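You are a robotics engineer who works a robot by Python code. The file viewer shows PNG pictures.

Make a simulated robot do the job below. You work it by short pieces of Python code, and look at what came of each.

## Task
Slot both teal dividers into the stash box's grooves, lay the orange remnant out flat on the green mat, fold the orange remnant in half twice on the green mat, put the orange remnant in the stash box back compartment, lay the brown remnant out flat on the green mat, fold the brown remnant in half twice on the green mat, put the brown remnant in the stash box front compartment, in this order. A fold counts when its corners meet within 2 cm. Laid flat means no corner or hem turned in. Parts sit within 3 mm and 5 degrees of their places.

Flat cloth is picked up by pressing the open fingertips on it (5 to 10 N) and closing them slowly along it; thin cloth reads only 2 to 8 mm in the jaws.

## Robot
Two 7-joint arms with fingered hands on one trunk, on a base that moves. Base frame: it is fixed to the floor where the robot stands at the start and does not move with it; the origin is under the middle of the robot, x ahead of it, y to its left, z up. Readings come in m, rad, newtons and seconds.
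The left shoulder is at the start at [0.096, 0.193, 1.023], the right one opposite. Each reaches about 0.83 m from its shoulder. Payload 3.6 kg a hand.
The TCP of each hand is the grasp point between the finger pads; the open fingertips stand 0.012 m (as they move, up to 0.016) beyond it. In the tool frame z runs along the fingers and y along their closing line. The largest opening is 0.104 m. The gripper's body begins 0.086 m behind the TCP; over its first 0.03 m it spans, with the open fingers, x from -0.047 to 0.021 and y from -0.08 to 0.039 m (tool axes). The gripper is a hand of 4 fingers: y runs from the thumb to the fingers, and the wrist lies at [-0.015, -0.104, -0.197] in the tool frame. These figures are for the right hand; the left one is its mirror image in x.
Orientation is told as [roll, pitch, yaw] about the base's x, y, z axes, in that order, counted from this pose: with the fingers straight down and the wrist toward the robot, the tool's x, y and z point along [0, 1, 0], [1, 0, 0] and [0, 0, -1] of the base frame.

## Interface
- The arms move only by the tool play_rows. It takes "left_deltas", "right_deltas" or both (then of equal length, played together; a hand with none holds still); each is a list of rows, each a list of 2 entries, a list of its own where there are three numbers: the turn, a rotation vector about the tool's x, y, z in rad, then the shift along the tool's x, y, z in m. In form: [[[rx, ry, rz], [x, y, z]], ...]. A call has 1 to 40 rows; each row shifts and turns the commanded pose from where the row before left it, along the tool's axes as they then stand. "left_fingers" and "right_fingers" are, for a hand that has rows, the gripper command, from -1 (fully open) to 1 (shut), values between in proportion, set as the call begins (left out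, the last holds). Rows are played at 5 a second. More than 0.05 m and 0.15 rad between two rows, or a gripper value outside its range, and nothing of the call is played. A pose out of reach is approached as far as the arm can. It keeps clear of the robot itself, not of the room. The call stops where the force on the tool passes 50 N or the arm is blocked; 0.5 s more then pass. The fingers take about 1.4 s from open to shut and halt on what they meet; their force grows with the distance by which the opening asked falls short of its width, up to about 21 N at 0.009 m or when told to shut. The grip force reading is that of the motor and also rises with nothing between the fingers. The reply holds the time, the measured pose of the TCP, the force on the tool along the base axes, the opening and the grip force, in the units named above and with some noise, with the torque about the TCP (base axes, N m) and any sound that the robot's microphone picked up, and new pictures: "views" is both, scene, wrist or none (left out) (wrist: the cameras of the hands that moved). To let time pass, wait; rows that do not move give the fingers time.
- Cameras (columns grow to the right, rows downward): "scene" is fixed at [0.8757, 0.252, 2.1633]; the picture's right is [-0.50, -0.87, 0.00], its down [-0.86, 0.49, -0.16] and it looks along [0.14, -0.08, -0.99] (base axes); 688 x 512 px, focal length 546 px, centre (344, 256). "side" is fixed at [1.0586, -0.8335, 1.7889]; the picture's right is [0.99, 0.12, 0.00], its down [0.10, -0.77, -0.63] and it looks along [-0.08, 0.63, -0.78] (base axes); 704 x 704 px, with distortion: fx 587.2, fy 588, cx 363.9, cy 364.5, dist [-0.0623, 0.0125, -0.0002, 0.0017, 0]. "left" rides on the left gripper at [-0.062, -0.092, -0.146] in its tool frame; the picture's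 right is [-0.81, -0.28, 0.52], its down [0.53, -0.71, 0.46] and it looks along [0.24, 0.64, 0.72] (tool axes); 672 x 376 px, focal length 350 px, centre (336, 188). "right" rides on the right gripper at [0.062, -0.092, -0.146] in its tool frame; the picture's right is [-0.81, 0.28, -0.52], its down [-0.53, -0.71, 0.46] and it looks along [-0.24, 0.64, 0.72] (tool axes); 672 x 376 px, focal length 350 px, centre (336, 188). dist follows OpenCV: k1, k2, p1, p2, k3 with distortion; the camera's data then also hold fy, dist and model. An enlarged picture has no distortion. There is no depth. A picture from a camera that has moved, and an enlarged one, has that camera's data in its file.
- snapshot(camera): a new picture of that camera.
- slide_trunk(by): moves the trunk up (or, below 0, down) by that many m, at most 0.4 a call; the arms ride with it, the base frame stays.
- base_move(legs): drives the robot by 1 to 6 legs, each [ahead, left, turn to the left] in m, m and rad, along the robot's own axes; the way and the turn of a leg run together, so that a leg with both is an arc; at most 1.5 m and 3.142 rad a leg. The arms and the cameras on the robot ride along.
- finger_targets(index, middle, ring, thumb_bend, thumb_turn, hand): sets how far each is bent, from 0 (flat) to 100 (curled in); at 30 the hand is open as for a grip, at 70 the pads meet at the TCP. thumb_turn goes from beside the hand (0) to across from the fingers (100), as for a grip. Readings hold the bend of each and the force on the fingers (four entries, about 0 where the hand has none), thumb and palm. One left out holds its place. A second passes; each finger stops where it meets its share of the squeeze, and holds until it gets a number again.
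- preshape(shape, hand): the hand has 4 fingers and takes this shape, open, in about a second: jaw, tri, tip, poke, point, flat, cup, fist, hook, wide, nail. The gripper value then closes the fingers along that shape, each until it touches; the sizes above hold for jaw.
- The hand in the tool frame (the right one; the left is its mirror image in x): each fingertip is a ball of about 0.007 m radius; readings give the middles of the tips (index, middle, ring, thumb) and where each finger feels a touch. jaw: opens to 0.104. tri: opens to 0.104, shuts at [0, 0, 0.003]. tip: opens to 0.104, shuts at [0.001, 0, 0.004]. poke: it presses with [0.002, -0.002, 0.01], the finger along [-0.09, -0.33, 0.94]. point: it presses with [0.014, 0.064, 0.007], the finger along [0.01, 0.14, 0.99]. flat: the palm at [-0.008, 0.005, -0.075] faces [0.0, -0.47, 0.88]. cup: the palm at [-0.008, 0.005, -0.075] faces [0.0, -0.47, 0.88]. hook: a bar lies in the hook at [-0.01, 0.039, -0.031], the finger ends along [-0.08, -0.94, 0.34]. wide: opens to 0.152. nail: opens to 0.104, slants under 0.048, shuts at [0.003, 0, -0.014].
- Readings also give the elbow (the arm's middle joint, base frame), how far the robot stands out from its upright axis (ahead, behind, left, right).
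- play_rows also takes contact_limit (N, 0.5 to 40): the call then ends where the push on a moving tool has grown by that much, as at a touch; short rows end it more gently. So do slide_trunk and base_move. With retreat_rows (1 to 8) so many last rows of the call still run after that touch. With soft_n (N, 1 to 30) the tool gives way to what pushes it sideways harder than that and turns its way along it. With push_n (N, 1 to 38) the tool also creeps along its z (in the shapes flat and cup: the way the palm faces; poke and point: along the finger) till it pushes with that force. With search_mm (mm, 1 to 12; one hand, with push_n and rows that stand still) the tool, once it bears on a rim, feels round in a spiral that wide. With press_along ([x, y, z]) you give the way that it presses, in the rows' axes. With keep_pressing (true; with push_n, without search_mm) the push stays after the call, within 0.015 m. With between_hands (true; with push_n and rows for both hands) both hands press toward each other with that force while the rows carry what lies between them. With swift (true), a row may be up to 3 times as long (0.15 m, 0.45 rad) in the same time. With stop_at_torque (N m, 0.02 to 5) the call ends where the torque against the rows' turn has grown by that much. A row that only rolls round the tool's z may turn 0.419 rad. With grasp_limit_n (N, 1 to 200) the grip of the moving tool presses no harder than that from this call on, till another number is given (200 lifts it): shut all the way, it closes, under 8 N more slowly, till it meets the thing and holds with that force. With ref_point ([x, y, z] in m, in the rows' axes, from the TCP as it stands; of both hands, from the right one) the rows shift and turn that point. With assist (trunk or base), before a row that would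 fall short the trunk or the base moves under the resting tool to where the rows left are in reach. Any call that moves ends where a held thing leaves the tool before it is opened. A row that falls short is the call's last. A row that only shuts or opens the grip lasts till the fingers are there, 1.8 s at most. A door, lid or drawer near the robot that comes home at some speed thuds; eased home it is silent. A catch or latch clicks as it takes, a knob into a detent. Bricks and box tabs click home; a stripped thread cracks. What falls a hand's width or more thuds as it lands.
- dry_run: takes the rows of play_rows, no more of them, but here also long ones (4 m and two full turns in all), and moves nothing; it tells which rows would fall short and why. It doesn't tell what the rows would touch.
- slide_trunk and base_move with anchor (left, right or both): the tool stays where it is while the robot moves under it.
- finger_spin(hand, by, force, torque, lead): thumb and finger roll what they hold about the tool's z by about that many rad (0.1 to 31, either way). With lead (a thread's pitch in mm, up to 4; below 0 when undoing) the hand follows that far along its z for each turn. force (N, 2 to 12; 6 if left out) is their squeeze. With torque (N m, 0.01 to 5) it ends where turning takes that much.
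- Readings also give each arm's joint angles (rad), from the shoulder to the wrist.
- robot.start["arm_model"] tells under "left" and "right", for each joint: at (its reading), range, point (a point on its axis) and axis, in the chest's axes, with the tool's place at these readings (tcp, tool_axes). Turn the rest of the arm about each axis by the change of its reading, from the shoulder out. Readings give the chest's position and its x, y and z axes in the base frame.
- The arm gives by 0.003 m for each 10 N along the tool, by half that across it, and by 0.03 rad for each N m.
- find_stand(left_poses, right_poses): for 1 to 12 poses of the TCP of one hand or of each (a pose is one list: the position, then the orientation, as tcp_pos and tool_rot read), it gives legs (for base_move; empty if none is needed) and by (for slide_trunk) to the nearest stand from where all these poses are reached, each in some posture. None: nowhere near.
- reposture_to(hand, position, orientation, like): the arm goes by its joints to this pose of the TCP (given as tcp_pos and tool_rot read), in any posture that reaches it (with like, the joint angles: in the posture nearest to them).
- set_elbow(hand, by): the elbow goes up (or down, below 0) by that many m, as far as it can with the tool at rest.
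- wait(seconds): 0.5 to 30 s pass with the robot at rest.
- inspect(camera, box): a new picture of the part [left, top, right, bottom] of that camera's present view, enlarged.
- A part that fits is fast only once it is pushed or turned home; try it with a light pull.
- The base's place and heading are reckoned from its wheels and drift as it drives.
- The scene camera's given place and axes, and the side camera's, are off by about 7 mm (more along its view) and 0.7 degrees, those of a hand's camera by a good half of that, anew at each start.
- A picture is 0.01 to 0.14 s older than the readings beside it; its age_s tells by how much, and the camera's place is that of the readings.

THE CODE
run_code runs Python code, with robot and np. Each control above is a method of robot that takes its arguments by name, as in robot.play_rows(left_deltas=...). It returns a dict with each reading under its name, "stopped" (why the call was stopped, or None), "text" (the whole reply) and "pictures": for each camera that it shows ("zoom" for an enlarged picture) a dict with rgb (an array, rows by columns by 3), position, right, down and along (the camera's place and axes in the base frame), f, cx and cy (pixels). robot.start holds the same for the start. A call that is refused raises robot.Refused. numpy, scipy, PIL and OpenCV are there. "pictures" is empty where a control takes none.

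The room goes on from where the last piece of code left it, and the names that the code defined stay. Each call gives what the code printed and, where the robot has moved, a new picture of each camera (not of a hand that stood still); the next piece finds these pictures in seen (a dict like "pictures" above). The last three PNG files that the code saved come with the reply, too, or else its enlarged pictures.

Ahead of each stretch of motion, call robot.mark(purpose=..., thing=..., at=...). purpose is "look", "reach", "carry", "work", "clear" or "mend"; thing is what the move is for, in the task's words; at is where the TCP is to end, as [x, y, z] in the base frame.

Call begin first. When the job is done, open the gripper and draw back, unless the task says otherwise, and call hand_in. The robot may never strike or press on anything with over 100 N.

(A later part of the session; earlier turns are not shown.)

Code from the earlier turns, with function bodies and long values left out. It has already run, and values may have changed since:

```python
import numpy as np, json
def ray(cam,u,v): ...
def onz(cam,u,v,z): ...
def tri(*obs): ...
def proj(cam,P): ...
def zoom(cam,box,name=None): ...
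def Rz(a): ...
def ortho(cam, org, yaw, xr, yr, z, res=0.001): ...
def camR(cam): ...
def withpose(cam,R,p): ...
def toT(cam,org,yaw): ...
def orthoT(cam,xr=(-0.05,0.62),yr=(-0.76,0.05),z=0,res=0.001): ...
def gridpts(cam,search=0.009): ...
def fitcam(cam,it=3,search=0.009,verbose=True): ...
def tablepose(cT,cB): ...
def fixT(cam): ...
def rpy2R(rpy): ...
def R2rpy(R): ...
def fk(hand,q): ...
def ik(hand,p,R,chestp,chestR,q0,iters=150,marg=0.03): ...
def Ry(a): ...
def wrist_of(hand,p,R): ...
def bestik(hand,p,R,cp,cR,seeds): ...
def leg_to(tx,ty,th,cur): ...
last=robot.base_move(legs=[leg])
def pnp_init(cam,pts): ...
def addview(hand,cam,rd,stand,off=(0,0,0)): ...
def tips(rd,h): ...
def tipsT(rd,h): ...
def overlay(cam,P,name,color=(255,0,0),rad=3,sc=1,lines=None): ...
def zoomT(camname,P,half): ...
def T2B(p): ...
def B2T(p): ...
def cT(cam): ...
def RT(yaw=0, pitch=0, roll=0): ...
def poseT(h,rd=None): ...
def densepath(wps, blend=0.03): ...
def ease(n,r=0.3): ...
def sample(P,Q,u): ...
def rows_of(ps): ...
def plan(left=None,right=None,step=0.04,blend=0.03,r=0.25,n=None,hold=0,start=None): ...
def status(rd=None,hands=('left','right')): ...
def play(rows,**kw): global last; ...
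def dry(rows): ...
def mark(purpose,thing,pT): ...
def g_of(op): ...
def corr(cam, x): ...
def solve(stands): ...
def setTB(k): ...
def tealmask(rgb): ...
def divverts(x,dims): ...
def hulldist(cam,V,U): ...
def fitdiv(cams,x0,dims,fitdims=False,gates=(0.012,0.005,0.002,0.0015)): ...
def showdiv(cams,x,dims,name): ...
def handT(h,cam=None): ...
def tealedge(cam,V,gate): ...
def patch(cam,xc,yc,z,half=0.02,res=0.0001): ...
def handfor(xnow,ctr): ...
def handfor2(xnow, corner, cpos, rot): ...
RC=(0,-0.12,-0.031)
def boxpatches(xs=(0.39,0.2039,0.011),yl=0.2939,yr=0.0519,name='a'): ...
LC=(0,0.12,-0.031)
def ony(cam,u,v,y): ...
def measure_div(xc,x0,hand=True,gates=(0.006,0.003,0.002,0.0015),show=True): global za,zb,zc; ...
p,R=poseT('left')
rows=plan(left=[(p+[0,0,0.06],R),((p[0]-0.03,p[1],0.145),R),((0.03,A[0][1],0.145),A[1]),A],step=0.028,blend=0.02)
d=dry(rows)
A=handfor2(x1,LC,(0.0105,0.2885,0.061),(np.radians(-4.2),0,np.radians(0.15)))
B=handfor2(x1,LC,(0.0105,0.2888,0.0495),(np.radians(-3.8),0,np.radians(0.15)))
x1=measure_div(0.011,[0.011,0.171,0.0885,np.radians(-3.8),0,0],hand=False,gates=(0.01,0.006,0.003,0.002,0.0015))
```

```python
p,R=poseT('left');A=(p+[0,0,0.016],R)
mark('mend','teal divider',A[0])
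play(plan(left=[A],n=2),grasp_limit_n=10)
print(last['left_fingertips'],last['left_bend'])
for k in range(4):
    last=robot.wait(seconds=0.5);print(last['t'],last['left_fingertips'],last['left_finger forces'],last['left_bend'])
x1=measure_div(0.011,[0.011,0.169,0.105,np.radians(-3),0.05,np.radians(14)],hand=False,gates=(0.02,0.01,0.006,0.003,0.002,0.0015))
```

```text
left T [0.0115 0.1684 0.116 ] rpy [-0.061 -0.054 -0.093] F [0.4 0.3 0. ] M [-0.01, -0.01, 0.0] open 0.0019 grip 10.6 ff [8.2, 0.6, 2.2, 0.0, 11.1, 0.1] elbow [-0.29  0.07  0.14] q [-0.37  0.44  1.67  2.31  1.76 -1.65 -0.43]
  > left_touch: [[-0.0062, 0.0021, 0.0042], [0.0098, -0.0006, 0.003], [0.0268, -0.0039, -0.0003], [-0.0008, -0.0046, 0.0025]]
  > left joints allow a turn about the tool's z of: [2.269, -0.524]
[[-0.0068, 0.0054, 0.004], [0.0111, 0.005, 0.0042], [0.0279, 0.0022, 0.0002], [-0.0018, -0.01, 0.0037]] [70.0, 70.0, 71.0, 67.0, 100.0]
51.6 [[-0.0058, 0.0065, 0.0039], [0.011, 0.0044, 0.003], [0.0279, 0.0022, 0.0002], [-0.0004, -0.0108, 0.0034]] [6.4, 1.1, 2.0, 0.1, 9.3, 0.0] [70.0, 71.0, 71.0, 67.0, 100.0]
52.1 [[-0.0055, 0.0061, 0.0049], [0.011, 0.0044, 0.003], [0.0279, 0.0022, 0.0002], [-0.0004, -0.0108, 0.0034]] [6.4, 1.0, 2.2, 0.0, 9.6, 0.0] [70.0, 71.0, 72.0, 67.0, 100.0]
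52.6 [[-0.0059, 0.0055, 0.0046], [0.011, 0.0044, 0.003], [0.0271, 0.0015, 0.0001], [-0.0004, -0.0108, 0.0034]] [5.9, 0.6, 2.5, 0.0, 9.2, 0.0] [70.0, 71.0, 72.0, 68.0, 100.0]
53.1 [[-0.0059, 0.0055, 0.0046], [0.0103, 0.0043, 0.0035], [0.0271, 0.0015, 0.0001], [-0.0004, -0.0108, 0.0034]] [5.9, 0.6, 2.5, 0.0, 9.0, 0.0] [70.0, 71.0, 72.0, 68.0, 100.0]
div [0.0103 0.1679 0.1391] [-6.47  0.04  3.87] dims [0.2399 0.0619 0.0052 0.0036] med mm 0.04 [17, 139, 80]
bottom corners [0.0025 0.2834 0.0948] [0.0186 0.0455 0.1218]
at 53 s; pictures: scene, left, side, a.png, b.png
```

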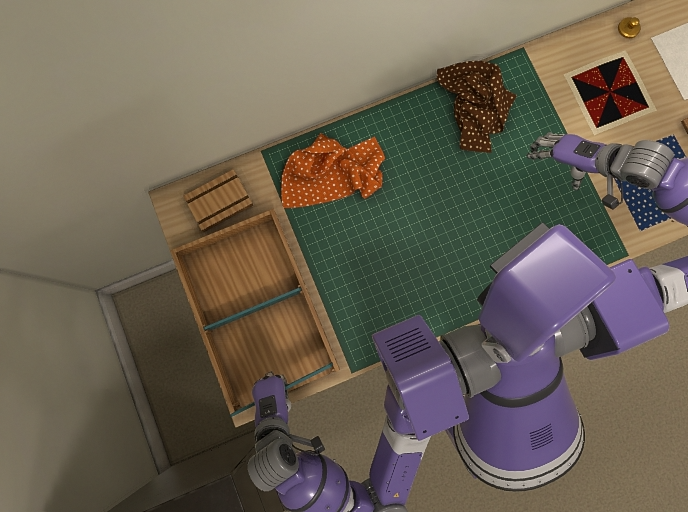

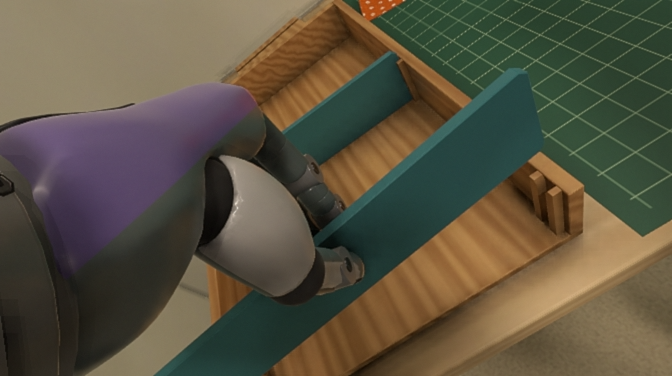

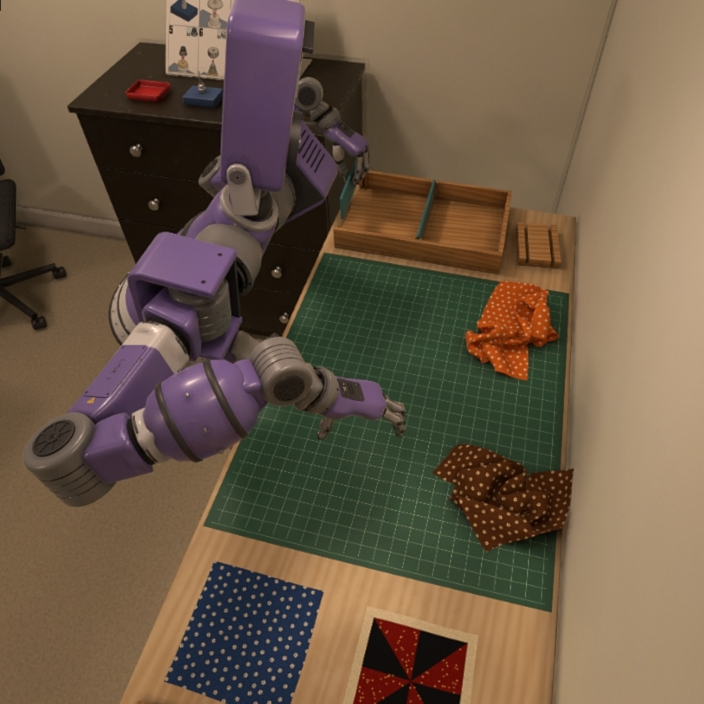

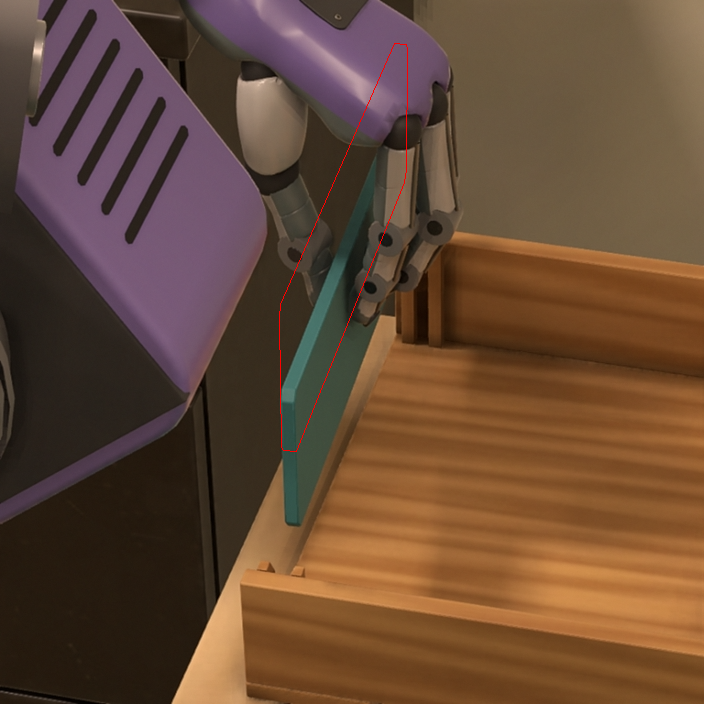

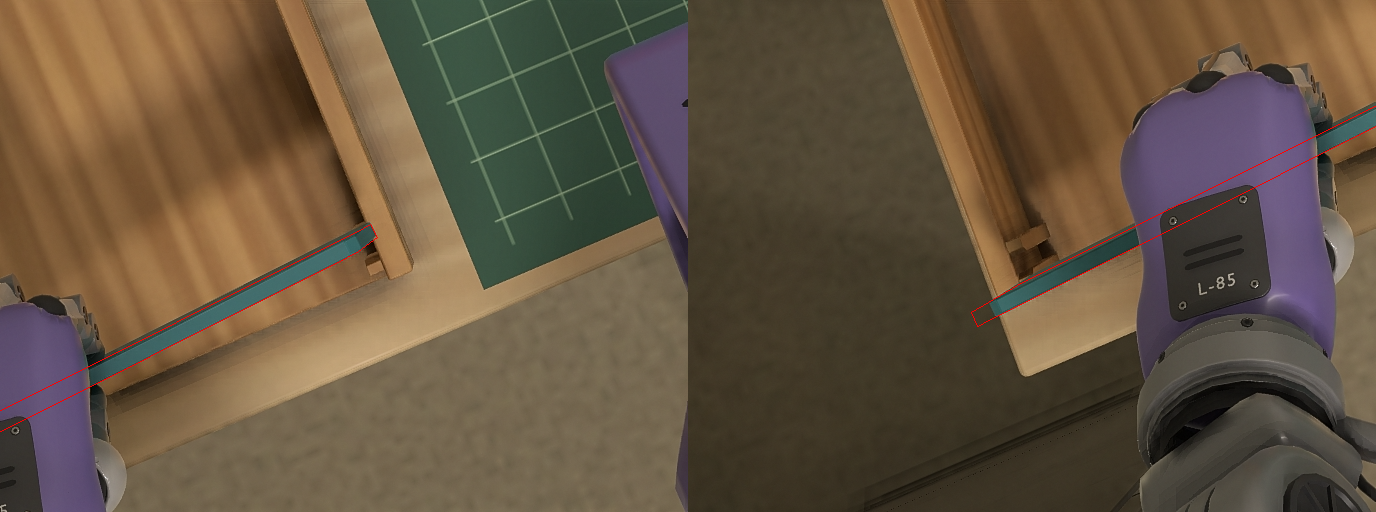

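```python
x1=measure_div(0.011,[0.0095,0.169,0.103,np.radians(-5),0.0,np.radians(3.9)],hand=False,gates=(0.008,0.006,0.003,0.002,0.0015))
```

```text
div [0.0096 0.1689 0.1043] [-5.39 -0.43  3.87] dims [0.2399 0.0619 0.0052 0.0036] med mm 0.08 [71, 139, 84]
bottom corners [0.002  0.2853 0.0622] [0.018  0.0469 0.0847]
at 53 s; pictures: a.png, b.png
```

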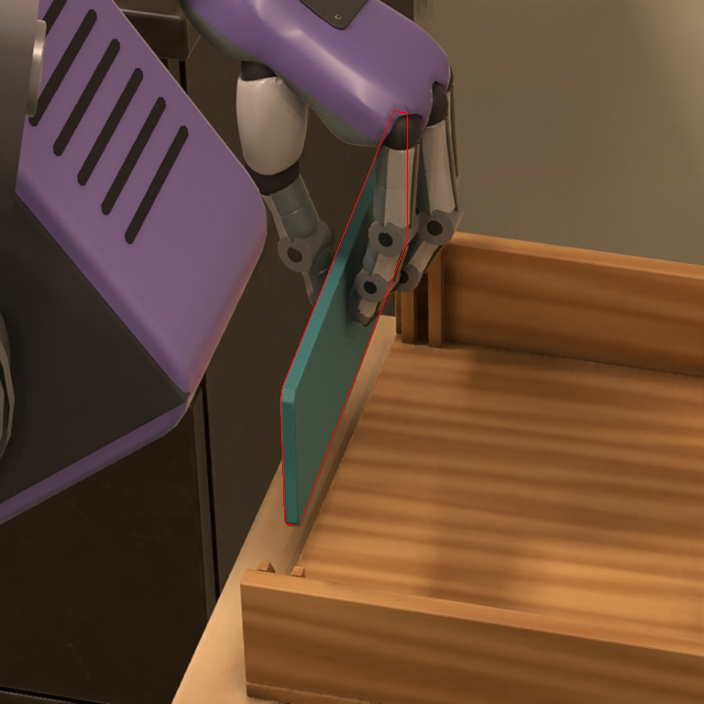

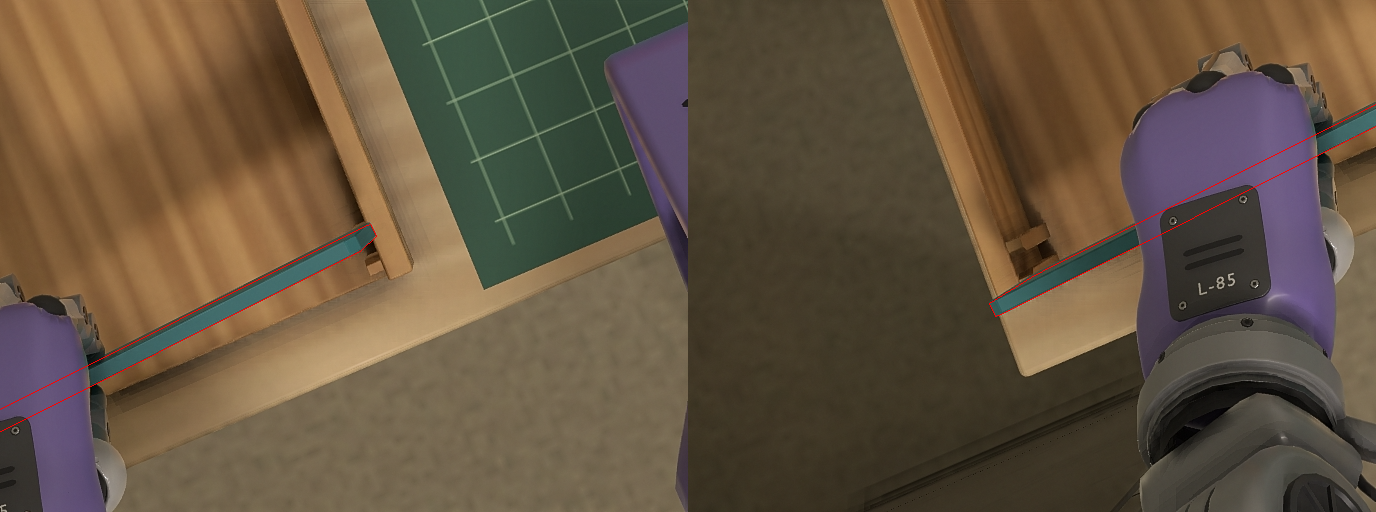

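```python
A=handfor2(x1,LC,(0.0107,0.2892,0.0618),(np.radians(-3.8),0,np.radians(0.15)))
mark('mend','teal divider',A[0])
play(plan(left=[A],n=3))
print(last['left_fingertips'])
x1=measure_div(0.011,[0.011,0.171,0.1,np.radians(-3.8),0,0],hand=False,gates=(0.008,0.006,0.003,0.002,0.0015))
```

```text
left T [0.0132 0.1708 0.1133] rpy [-0.039 -0.041 -0.16 ] F [ 0.1 -0.2  0. ] M [-0.02, 0.03, -0.02] open 0.0023 grip 9.9 ff [6.5, 0.4, 3.2, 0.0, 10.1, 0.0] elbow [-0.28  0.07  0.13] q [-0.37  0.45  1.65  2.29  1.76 -1.66 -0.49]
  > left_touch: [[-0.0065, 0.002, 0.0038], [0.0094, -0.0009, 0.0043], [0.0257, -0.0044, -0.0016], [-0.0005, -0.0058, 0.0035]]
  > left joints allow a turn about the tool's z of: [2.269, -0.524]
[[-0.0059, 0.0055, 0.0046], [0.0103, 0.0053, 0.0041], [0.0269, -0.0004, -0.0012], [-0.0004, -0.0108, 0.0034]]
div [0.011  0.1719 0.1013] [-2.51 -1.23  1.05] dims [0.2399 0.0619 0.0052 0.0036] med mm 0.04 [73, 93, 81]
bottom corners [0.0096 0.2904 0.065 ] [0.0138 0.0507 0.0756]
at 54 s; pictures: scene, left, side, a.png, b.png
```

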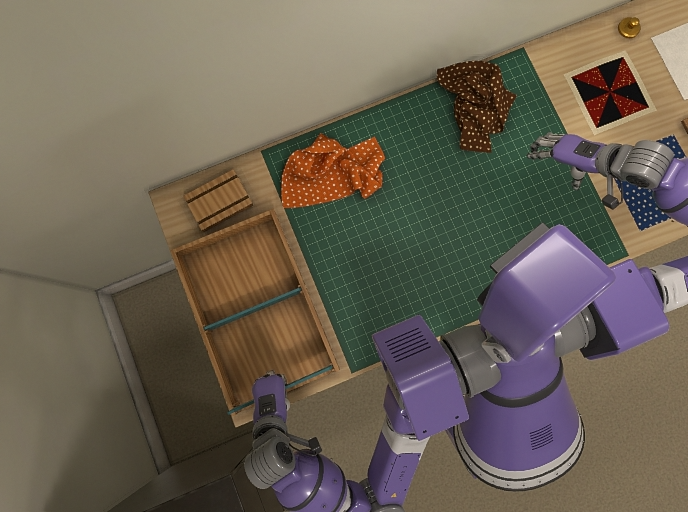

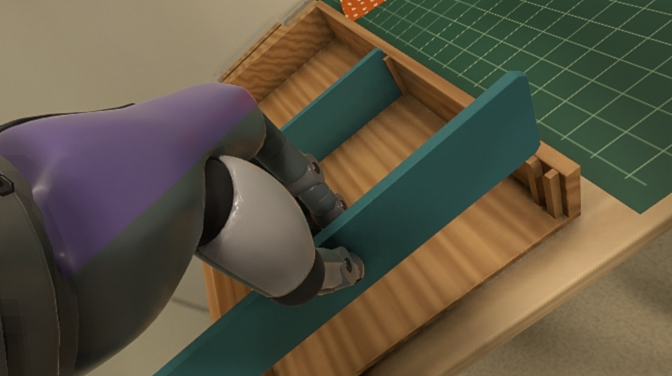

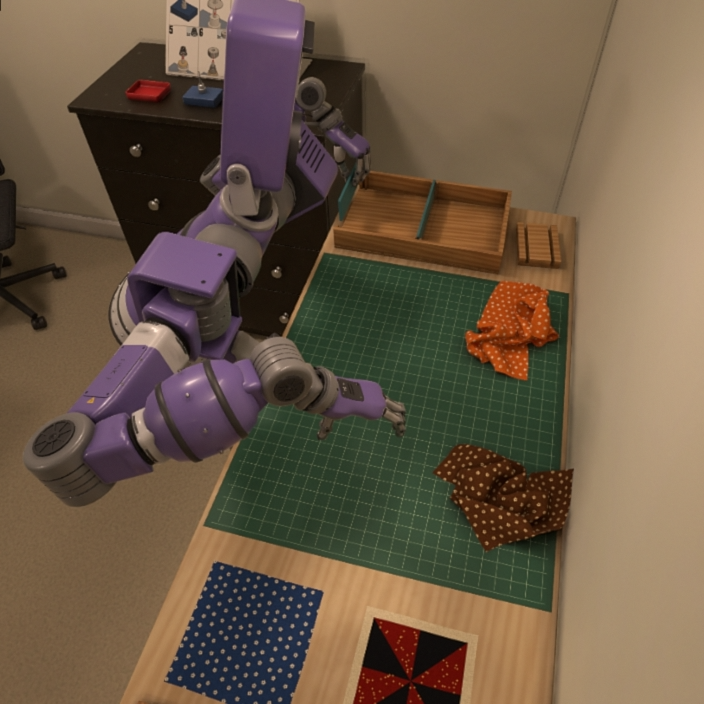

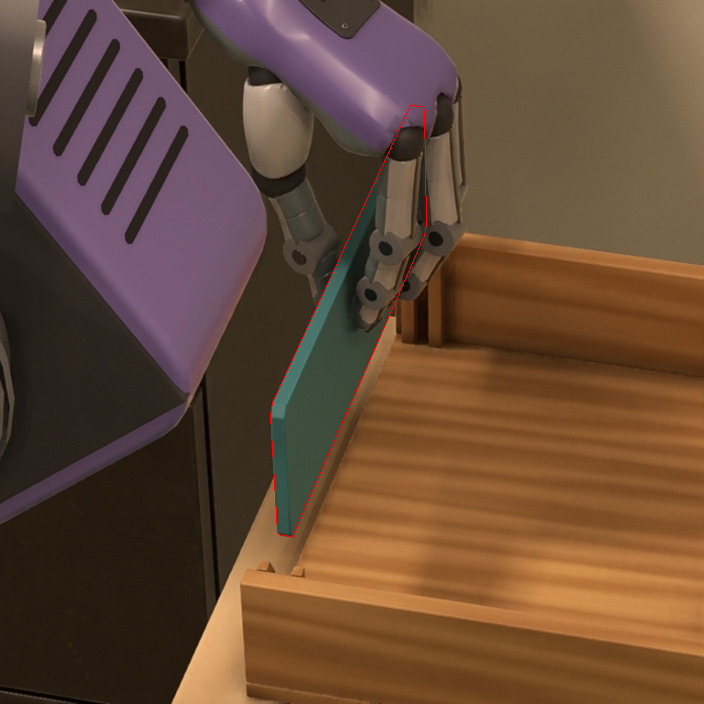

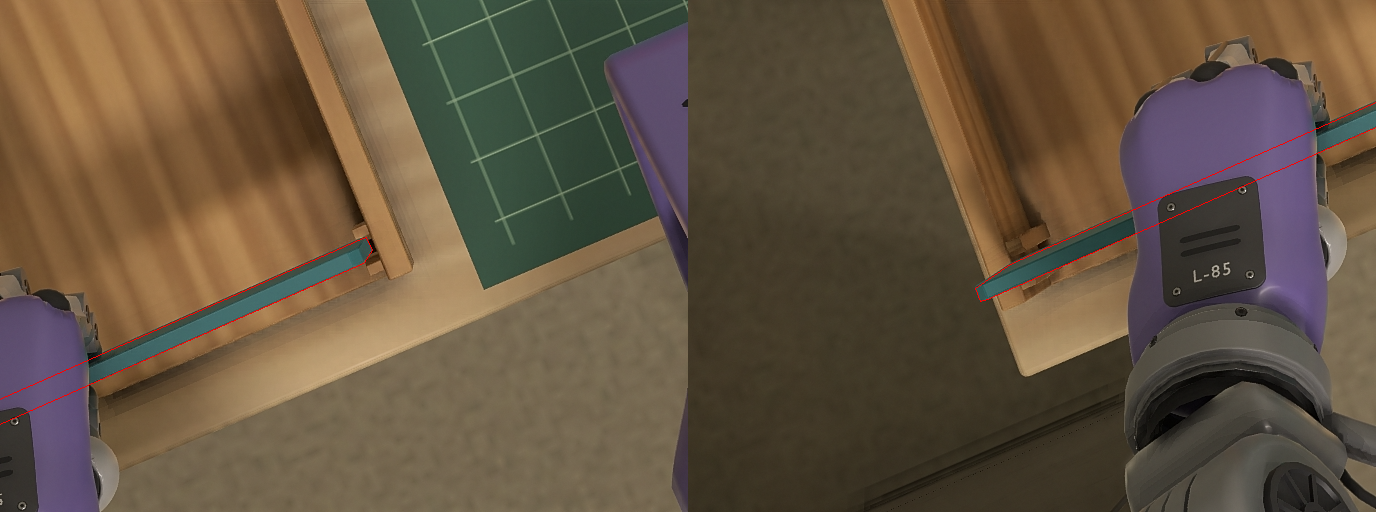

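```python
A=handfor2(x1,LC,(0.0107,0.2895,0.0615),(np.radians(-2.6),np.radians(-0.5),np.radians(0.15)))
B=handfor2(x1,LC,(0.0107,0.2898,0.052),(np.radians(-2.6),0,np.radians(0.15)))
mark('work','teal divider',B[0])
play(plan(left=[A,B],step=0.004,r=0,blend=0),contact_limit=3)
print(last['left_fingertips'])
x1=measure_div(0.011,[0.011,0.171,0.089,np.radians(-2.6),0,0],hand=False,gates=(0.008,0.006,0.003,0.002,0.0015))
```

```text
left T [0.0136 0.1694 0.0992] rpy [-0.042 -0.022 -0.174] F [-0.2 -0.1 -1.1] M [0.04, -0.01, 0.0] open 0.002 grip 9.9 ff [6.1, 0.9, 2.9, 0.0, 9.9, 0.0] elbow [-0.28  0.07  0.13] q [-0.37  0.44  1.61  2.29  1.73 -1.65 -0.52]
  > left_touch: [[-0.0073, 0.0013, 0.0047], [0.01, -0.0016, 0.0032], [0.0264, -0.0031, -0.002], [0.0007, -0.0066, 0.0032]]
  > left joints allow a turn about the tool's z of: [2.269, -0.524]
[[-0.0059, 0.0055, 0.0046], [0.0111, 0.0046, 0.0028], [0.0269, 0.0015, -0.0028], [-0.0005, -0.0114, 0.0026]]
div [0.0121 0.1729 0.0884] [ 0.9   0.22 -0.56] dims [0.2399 0.0619 0.0052 0.0036] med mm 0.06 [73, 155, 97]
bottom corners [0.0132 0.2934 0.0593] [0.0108 0.0534 0.0555]
at 56 s; pictures: scene, left, side, a.png, b.png
```

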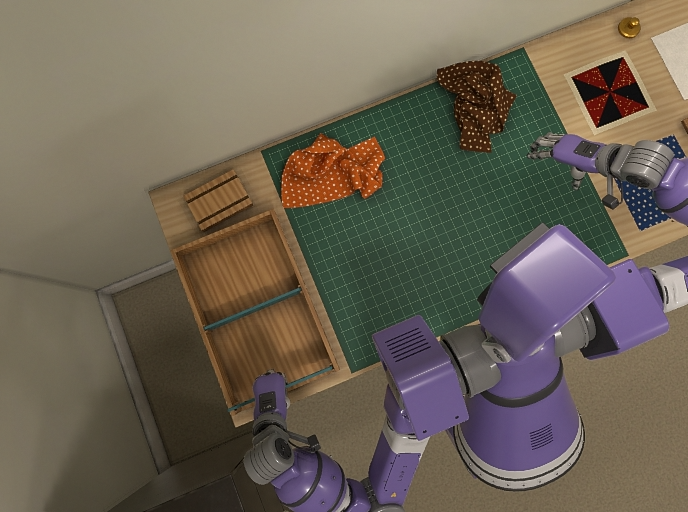

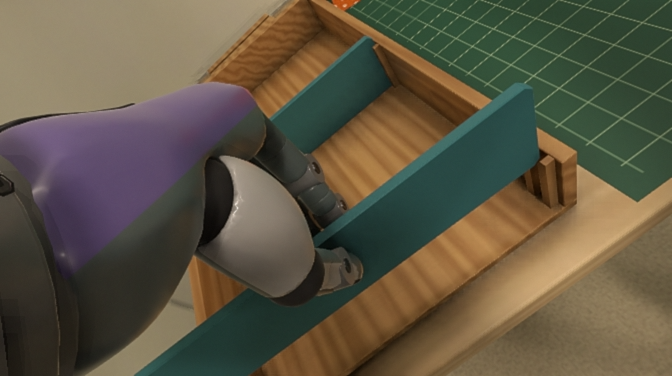

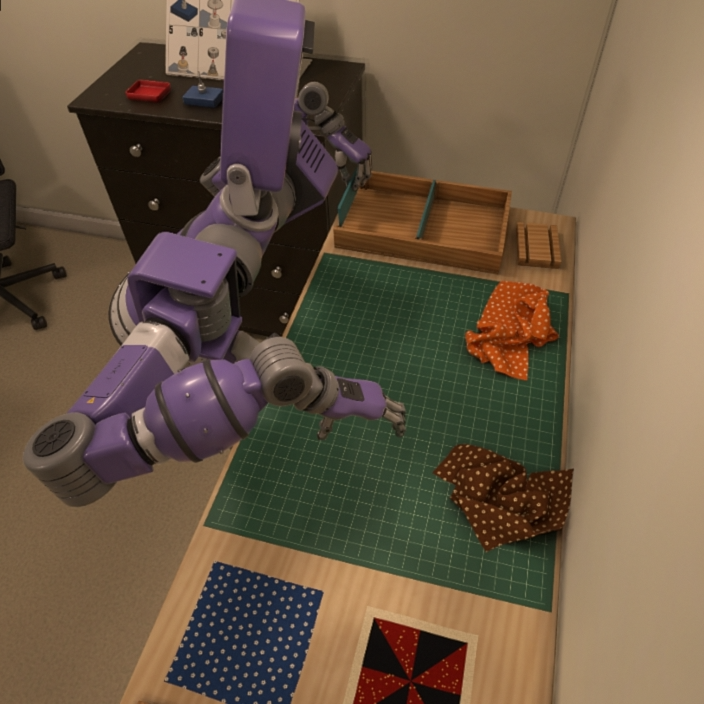

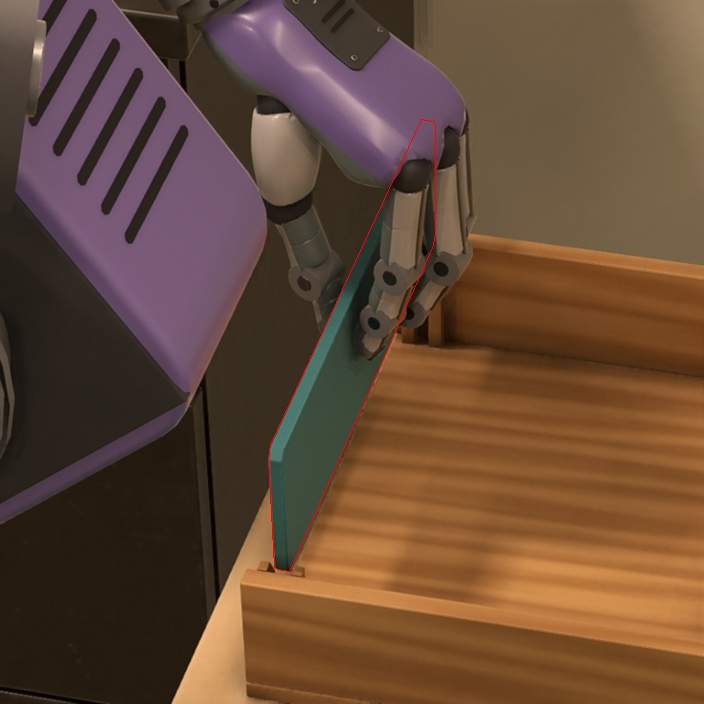

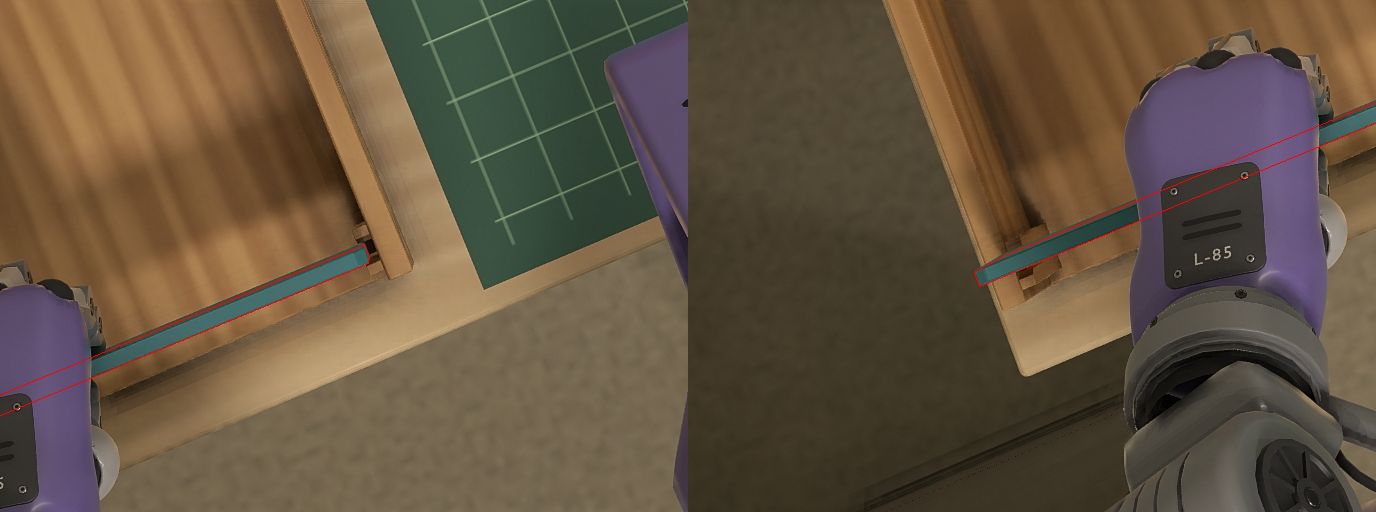

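```python
A=handfor2(x1,RC,(0.0112,0.0499,0.0555),(np.radians(1.0),0,np.radians(0.15)))
mark('work','teal divider',A[0])
play(plan(left=[A],n=2),contact_limit=4)
print(last['left_fingertips'])
x1=measure_div(0.011,[0.011,0.1697,0.0885,np.radians(1),0,0],hand=False)
```

```text
left T [0.0107 0.1666 0.0994] rpy [-0.044 -0.024 -0.165] F [-0.2  0.8  0. ] M [0.0, 0.05, 0.0] open 0.002 grip 9.6 ff [6.3, 1.0, 2.7, 0.1, 9.9, 0.0] elbow [-0.29  0.07  0.13] q [-0.37  0.43  1.61  2.31  1.73 -1.65 -0.5 ]
  > left_touch: [[-0.0071, 0.0023, 0.0041], [0.0104, -0.0003, 0.0029], [0.0269, -0.0039, -0.0014], [0.0012, -0.0064, 0.0027]]
  > left joints allow a turn about the tool's z of: [2.443, -0.524]
[[-0.0073, 0.0057, 0.0043], [0.0111, 0.0046, 0.0028], [0.0269, 0.0015, -0.0028], [-0.0005, -0.0114, 0.0026]]
div [0.01   0.1682 0.0887] [-0.49  0.34 -0.48] dims [0.2399 0.0619 0.0052 0.0036] med mm 0.07 [79, 146, 90]
bottom corners [0.0108 0.2879 0.0567] [0.0089 0.0479 0.0587]
at 56 s; pictures: scene, left, side, a.png, b.png
```

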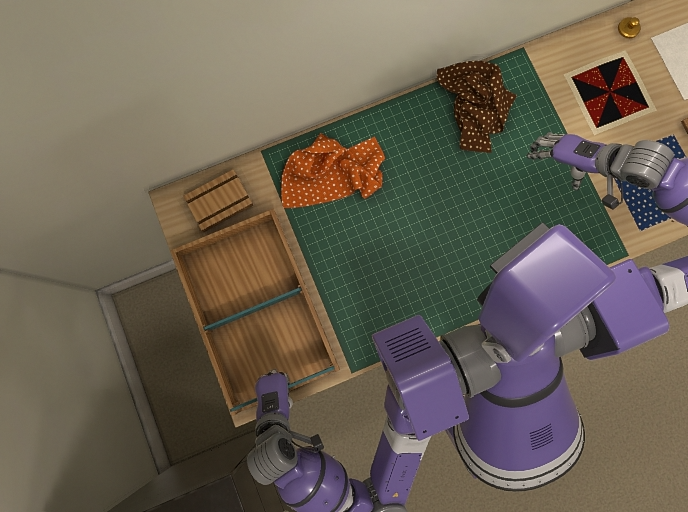

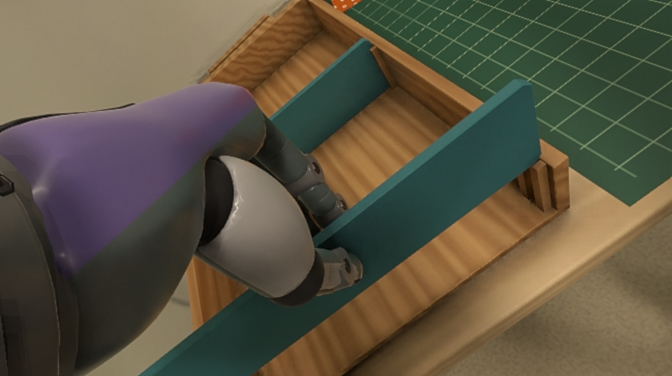

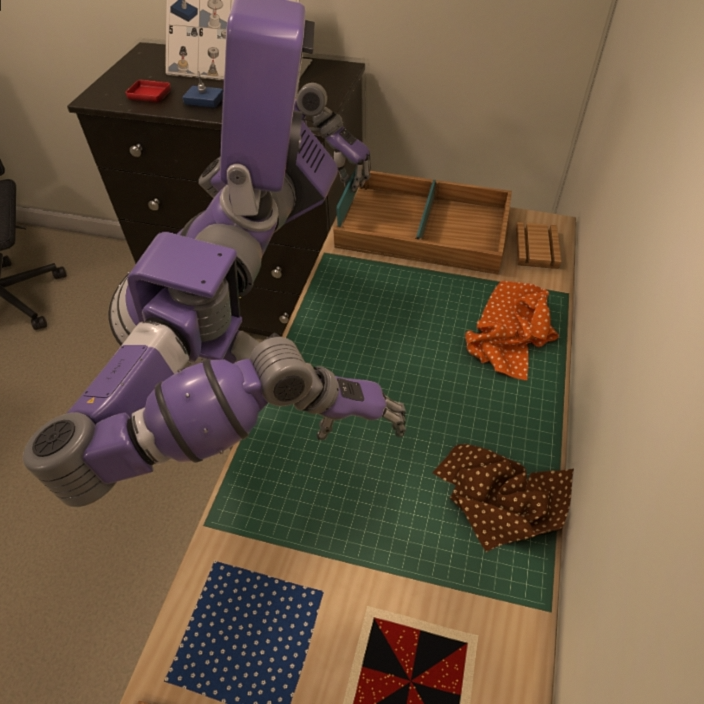

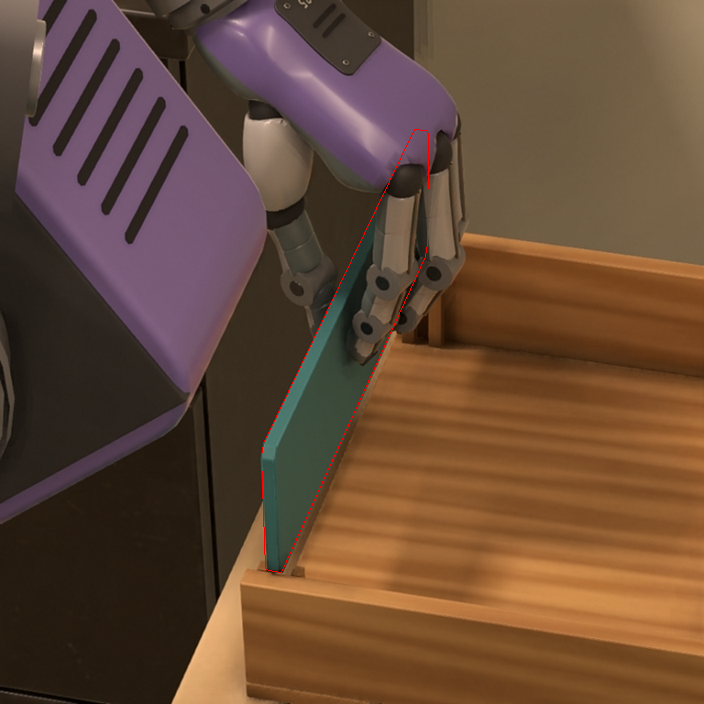

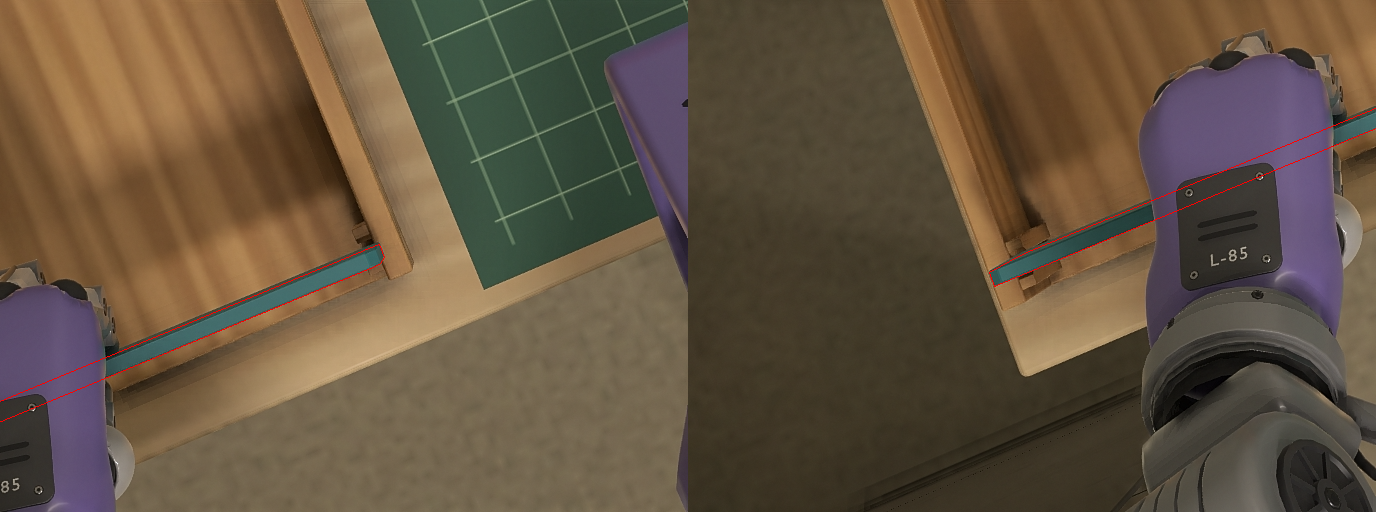

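```python
A=handfor2(x1,LC,(0.0107,0.2890,0.052),(np.radians(-2.0),0,np.radians(0.15)))
B=handfor2(x1,LC,(0.0107,0.2910,0.051),(np.radians(-2.2),0,np.radians(0.15)))
mark('work','teal divider',B[0])
play(plan(left=[A,B],n=3,r=0,blend=0),contact_limit=4)
print(last['left_fingertips'])
x1=measure_div(0.011,[0.011,0.172,0.0865,np.radians(-2.2),0,0],hand=False)
```

```text
left T [0.0121 0.17   0.0998] rpy [-0.072 -0.036 -0.154] F [-0.5 -0.9  0. ] M [0.0, -0.04, 0.02] open 0.0013 grip 10.2 ff [5.9, 1.0, 2.2, 0.1, 9.4, 0.1] elbow [-0.29  0.07  0.13] q [-0.36  0.44  1.61  2.27  1.74 -1.65 -0.51]
  > left_touch: [[-0.0075, 0.0018, 0.0035], [0.0101, -0.0009, 0.0029], [0.0264, -0.0037, -0.0026], [0.0013, -0.0056, 0.0026]]
  > left joints allow a turn about the tool's z of: [2.443, -0.524]
[[-0.0073, 0.0057, 0.0043], [0.0111, 0.0046, 0.0028], [0.0269, 0.0015, -0.0028], [-0.0005, -0.0114, 0.0026]]
div [0.0105 0.1724 0.0865] [-2.11 -1.52  0.2 ] dims [0.2399 0.0619 0.0052 0.0036] med mm 0.04 [76, 89, 74]
bottom corners [0.0111 0.2912 0.0511] [0.0117 0.0514 0.0599]
at 58 s; pictures: scene, left, side, a.png, b.png
```

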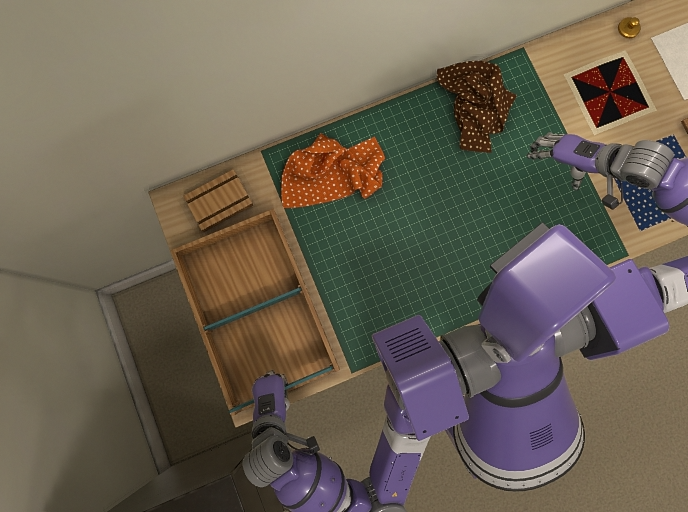

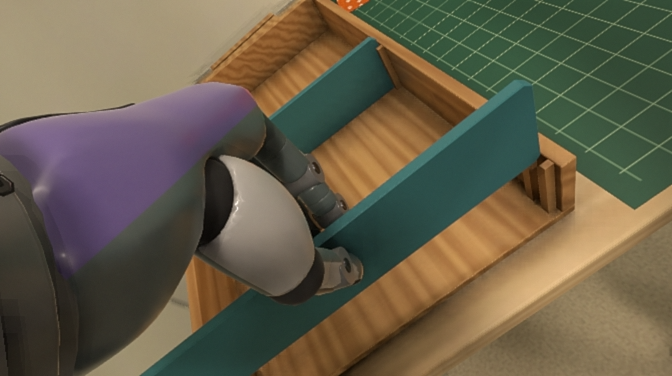

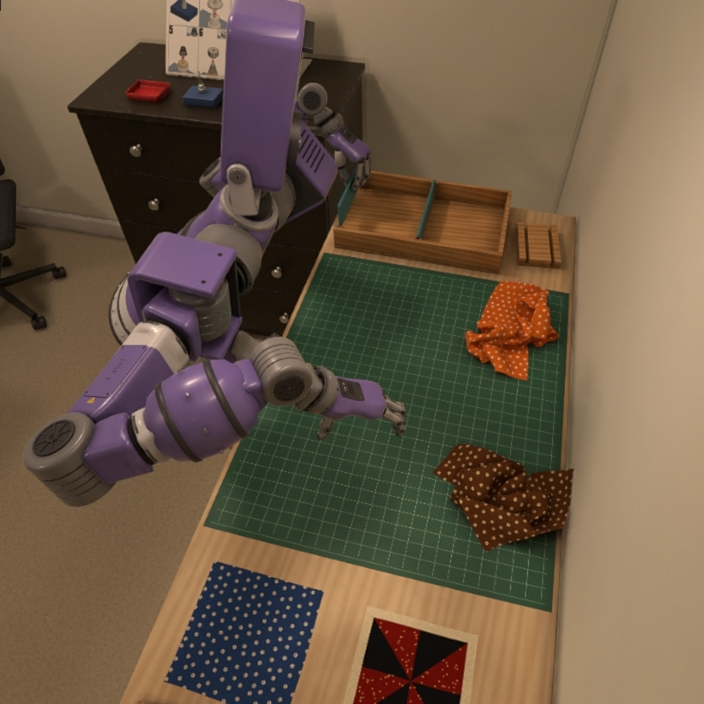

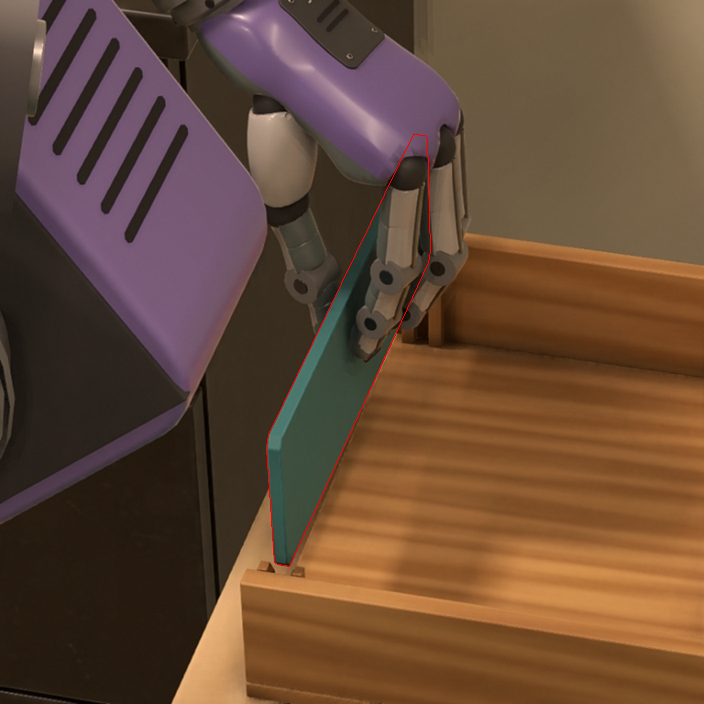

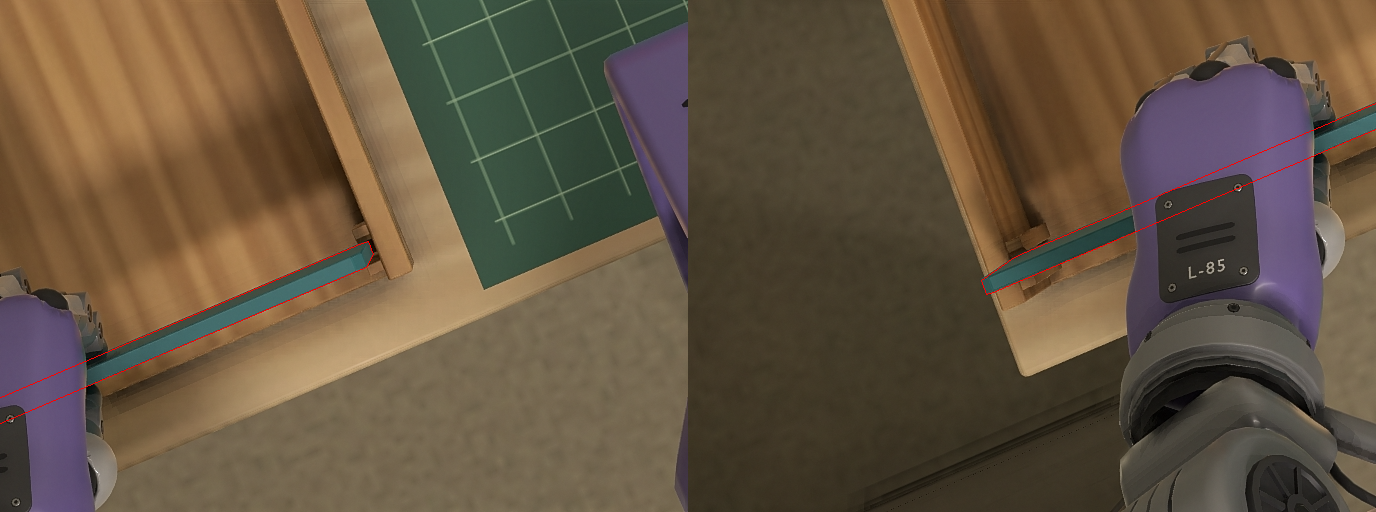

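```python
A=handfor2(x1,LC,(0.0108,0.2913,0.0505),(0,0,np.radians(0.15)))
B=handfor2(x1,LC,(0.0108,0.2906,0.039),(0,0,np.radians(0.15)))
mark('work','teal divider',B[0])
play(plan(left=[A,B],step=0.004,r=0,blend=0),contact_limit=4)
x1=measure_div(0.011,[0.011,0.1705,0.070+poseT('left')[0][2]-B[0][2],0,0,0],hand=False)
```

```text
left T [0.0133 0.169  0.0815] rpy [-0.037 -0.009 -0.154] F [-0.1  0.8  0.8] M [0.02, 0.01, -0.02] open 0.0021 grip 10.4 ff [5.7, 1.1, 2.4, 0.0, 9.5, 0.0] elbow [-0.29  0.06  0.13] q [-0.36  0.41  1.56  2.31  1.67 -1.62 -0.53]
  > left_touch: [[-0.0068, 0.0023, 0.0035], [0.0111, -0.0008, 0.0031], [0.0256, -0.0044, -0.0019], [0.0009, -0.0057, 0.0027]]
  > left joints allow a turn about the tool's z of: [2.618, -0.524]
div [0.0114 0.1707 0.0716] [-0.23  0.31  0.11] dims [0.2399 0.0619 0.0052 0.0036] med mm 0.04 [63, 150, 119]
bottom corners [0.011  0.2906 0.0401] [0.0115 0.0506 0.0411]
at 59 s; pictures: scene, left, side, a.png, b.png
```

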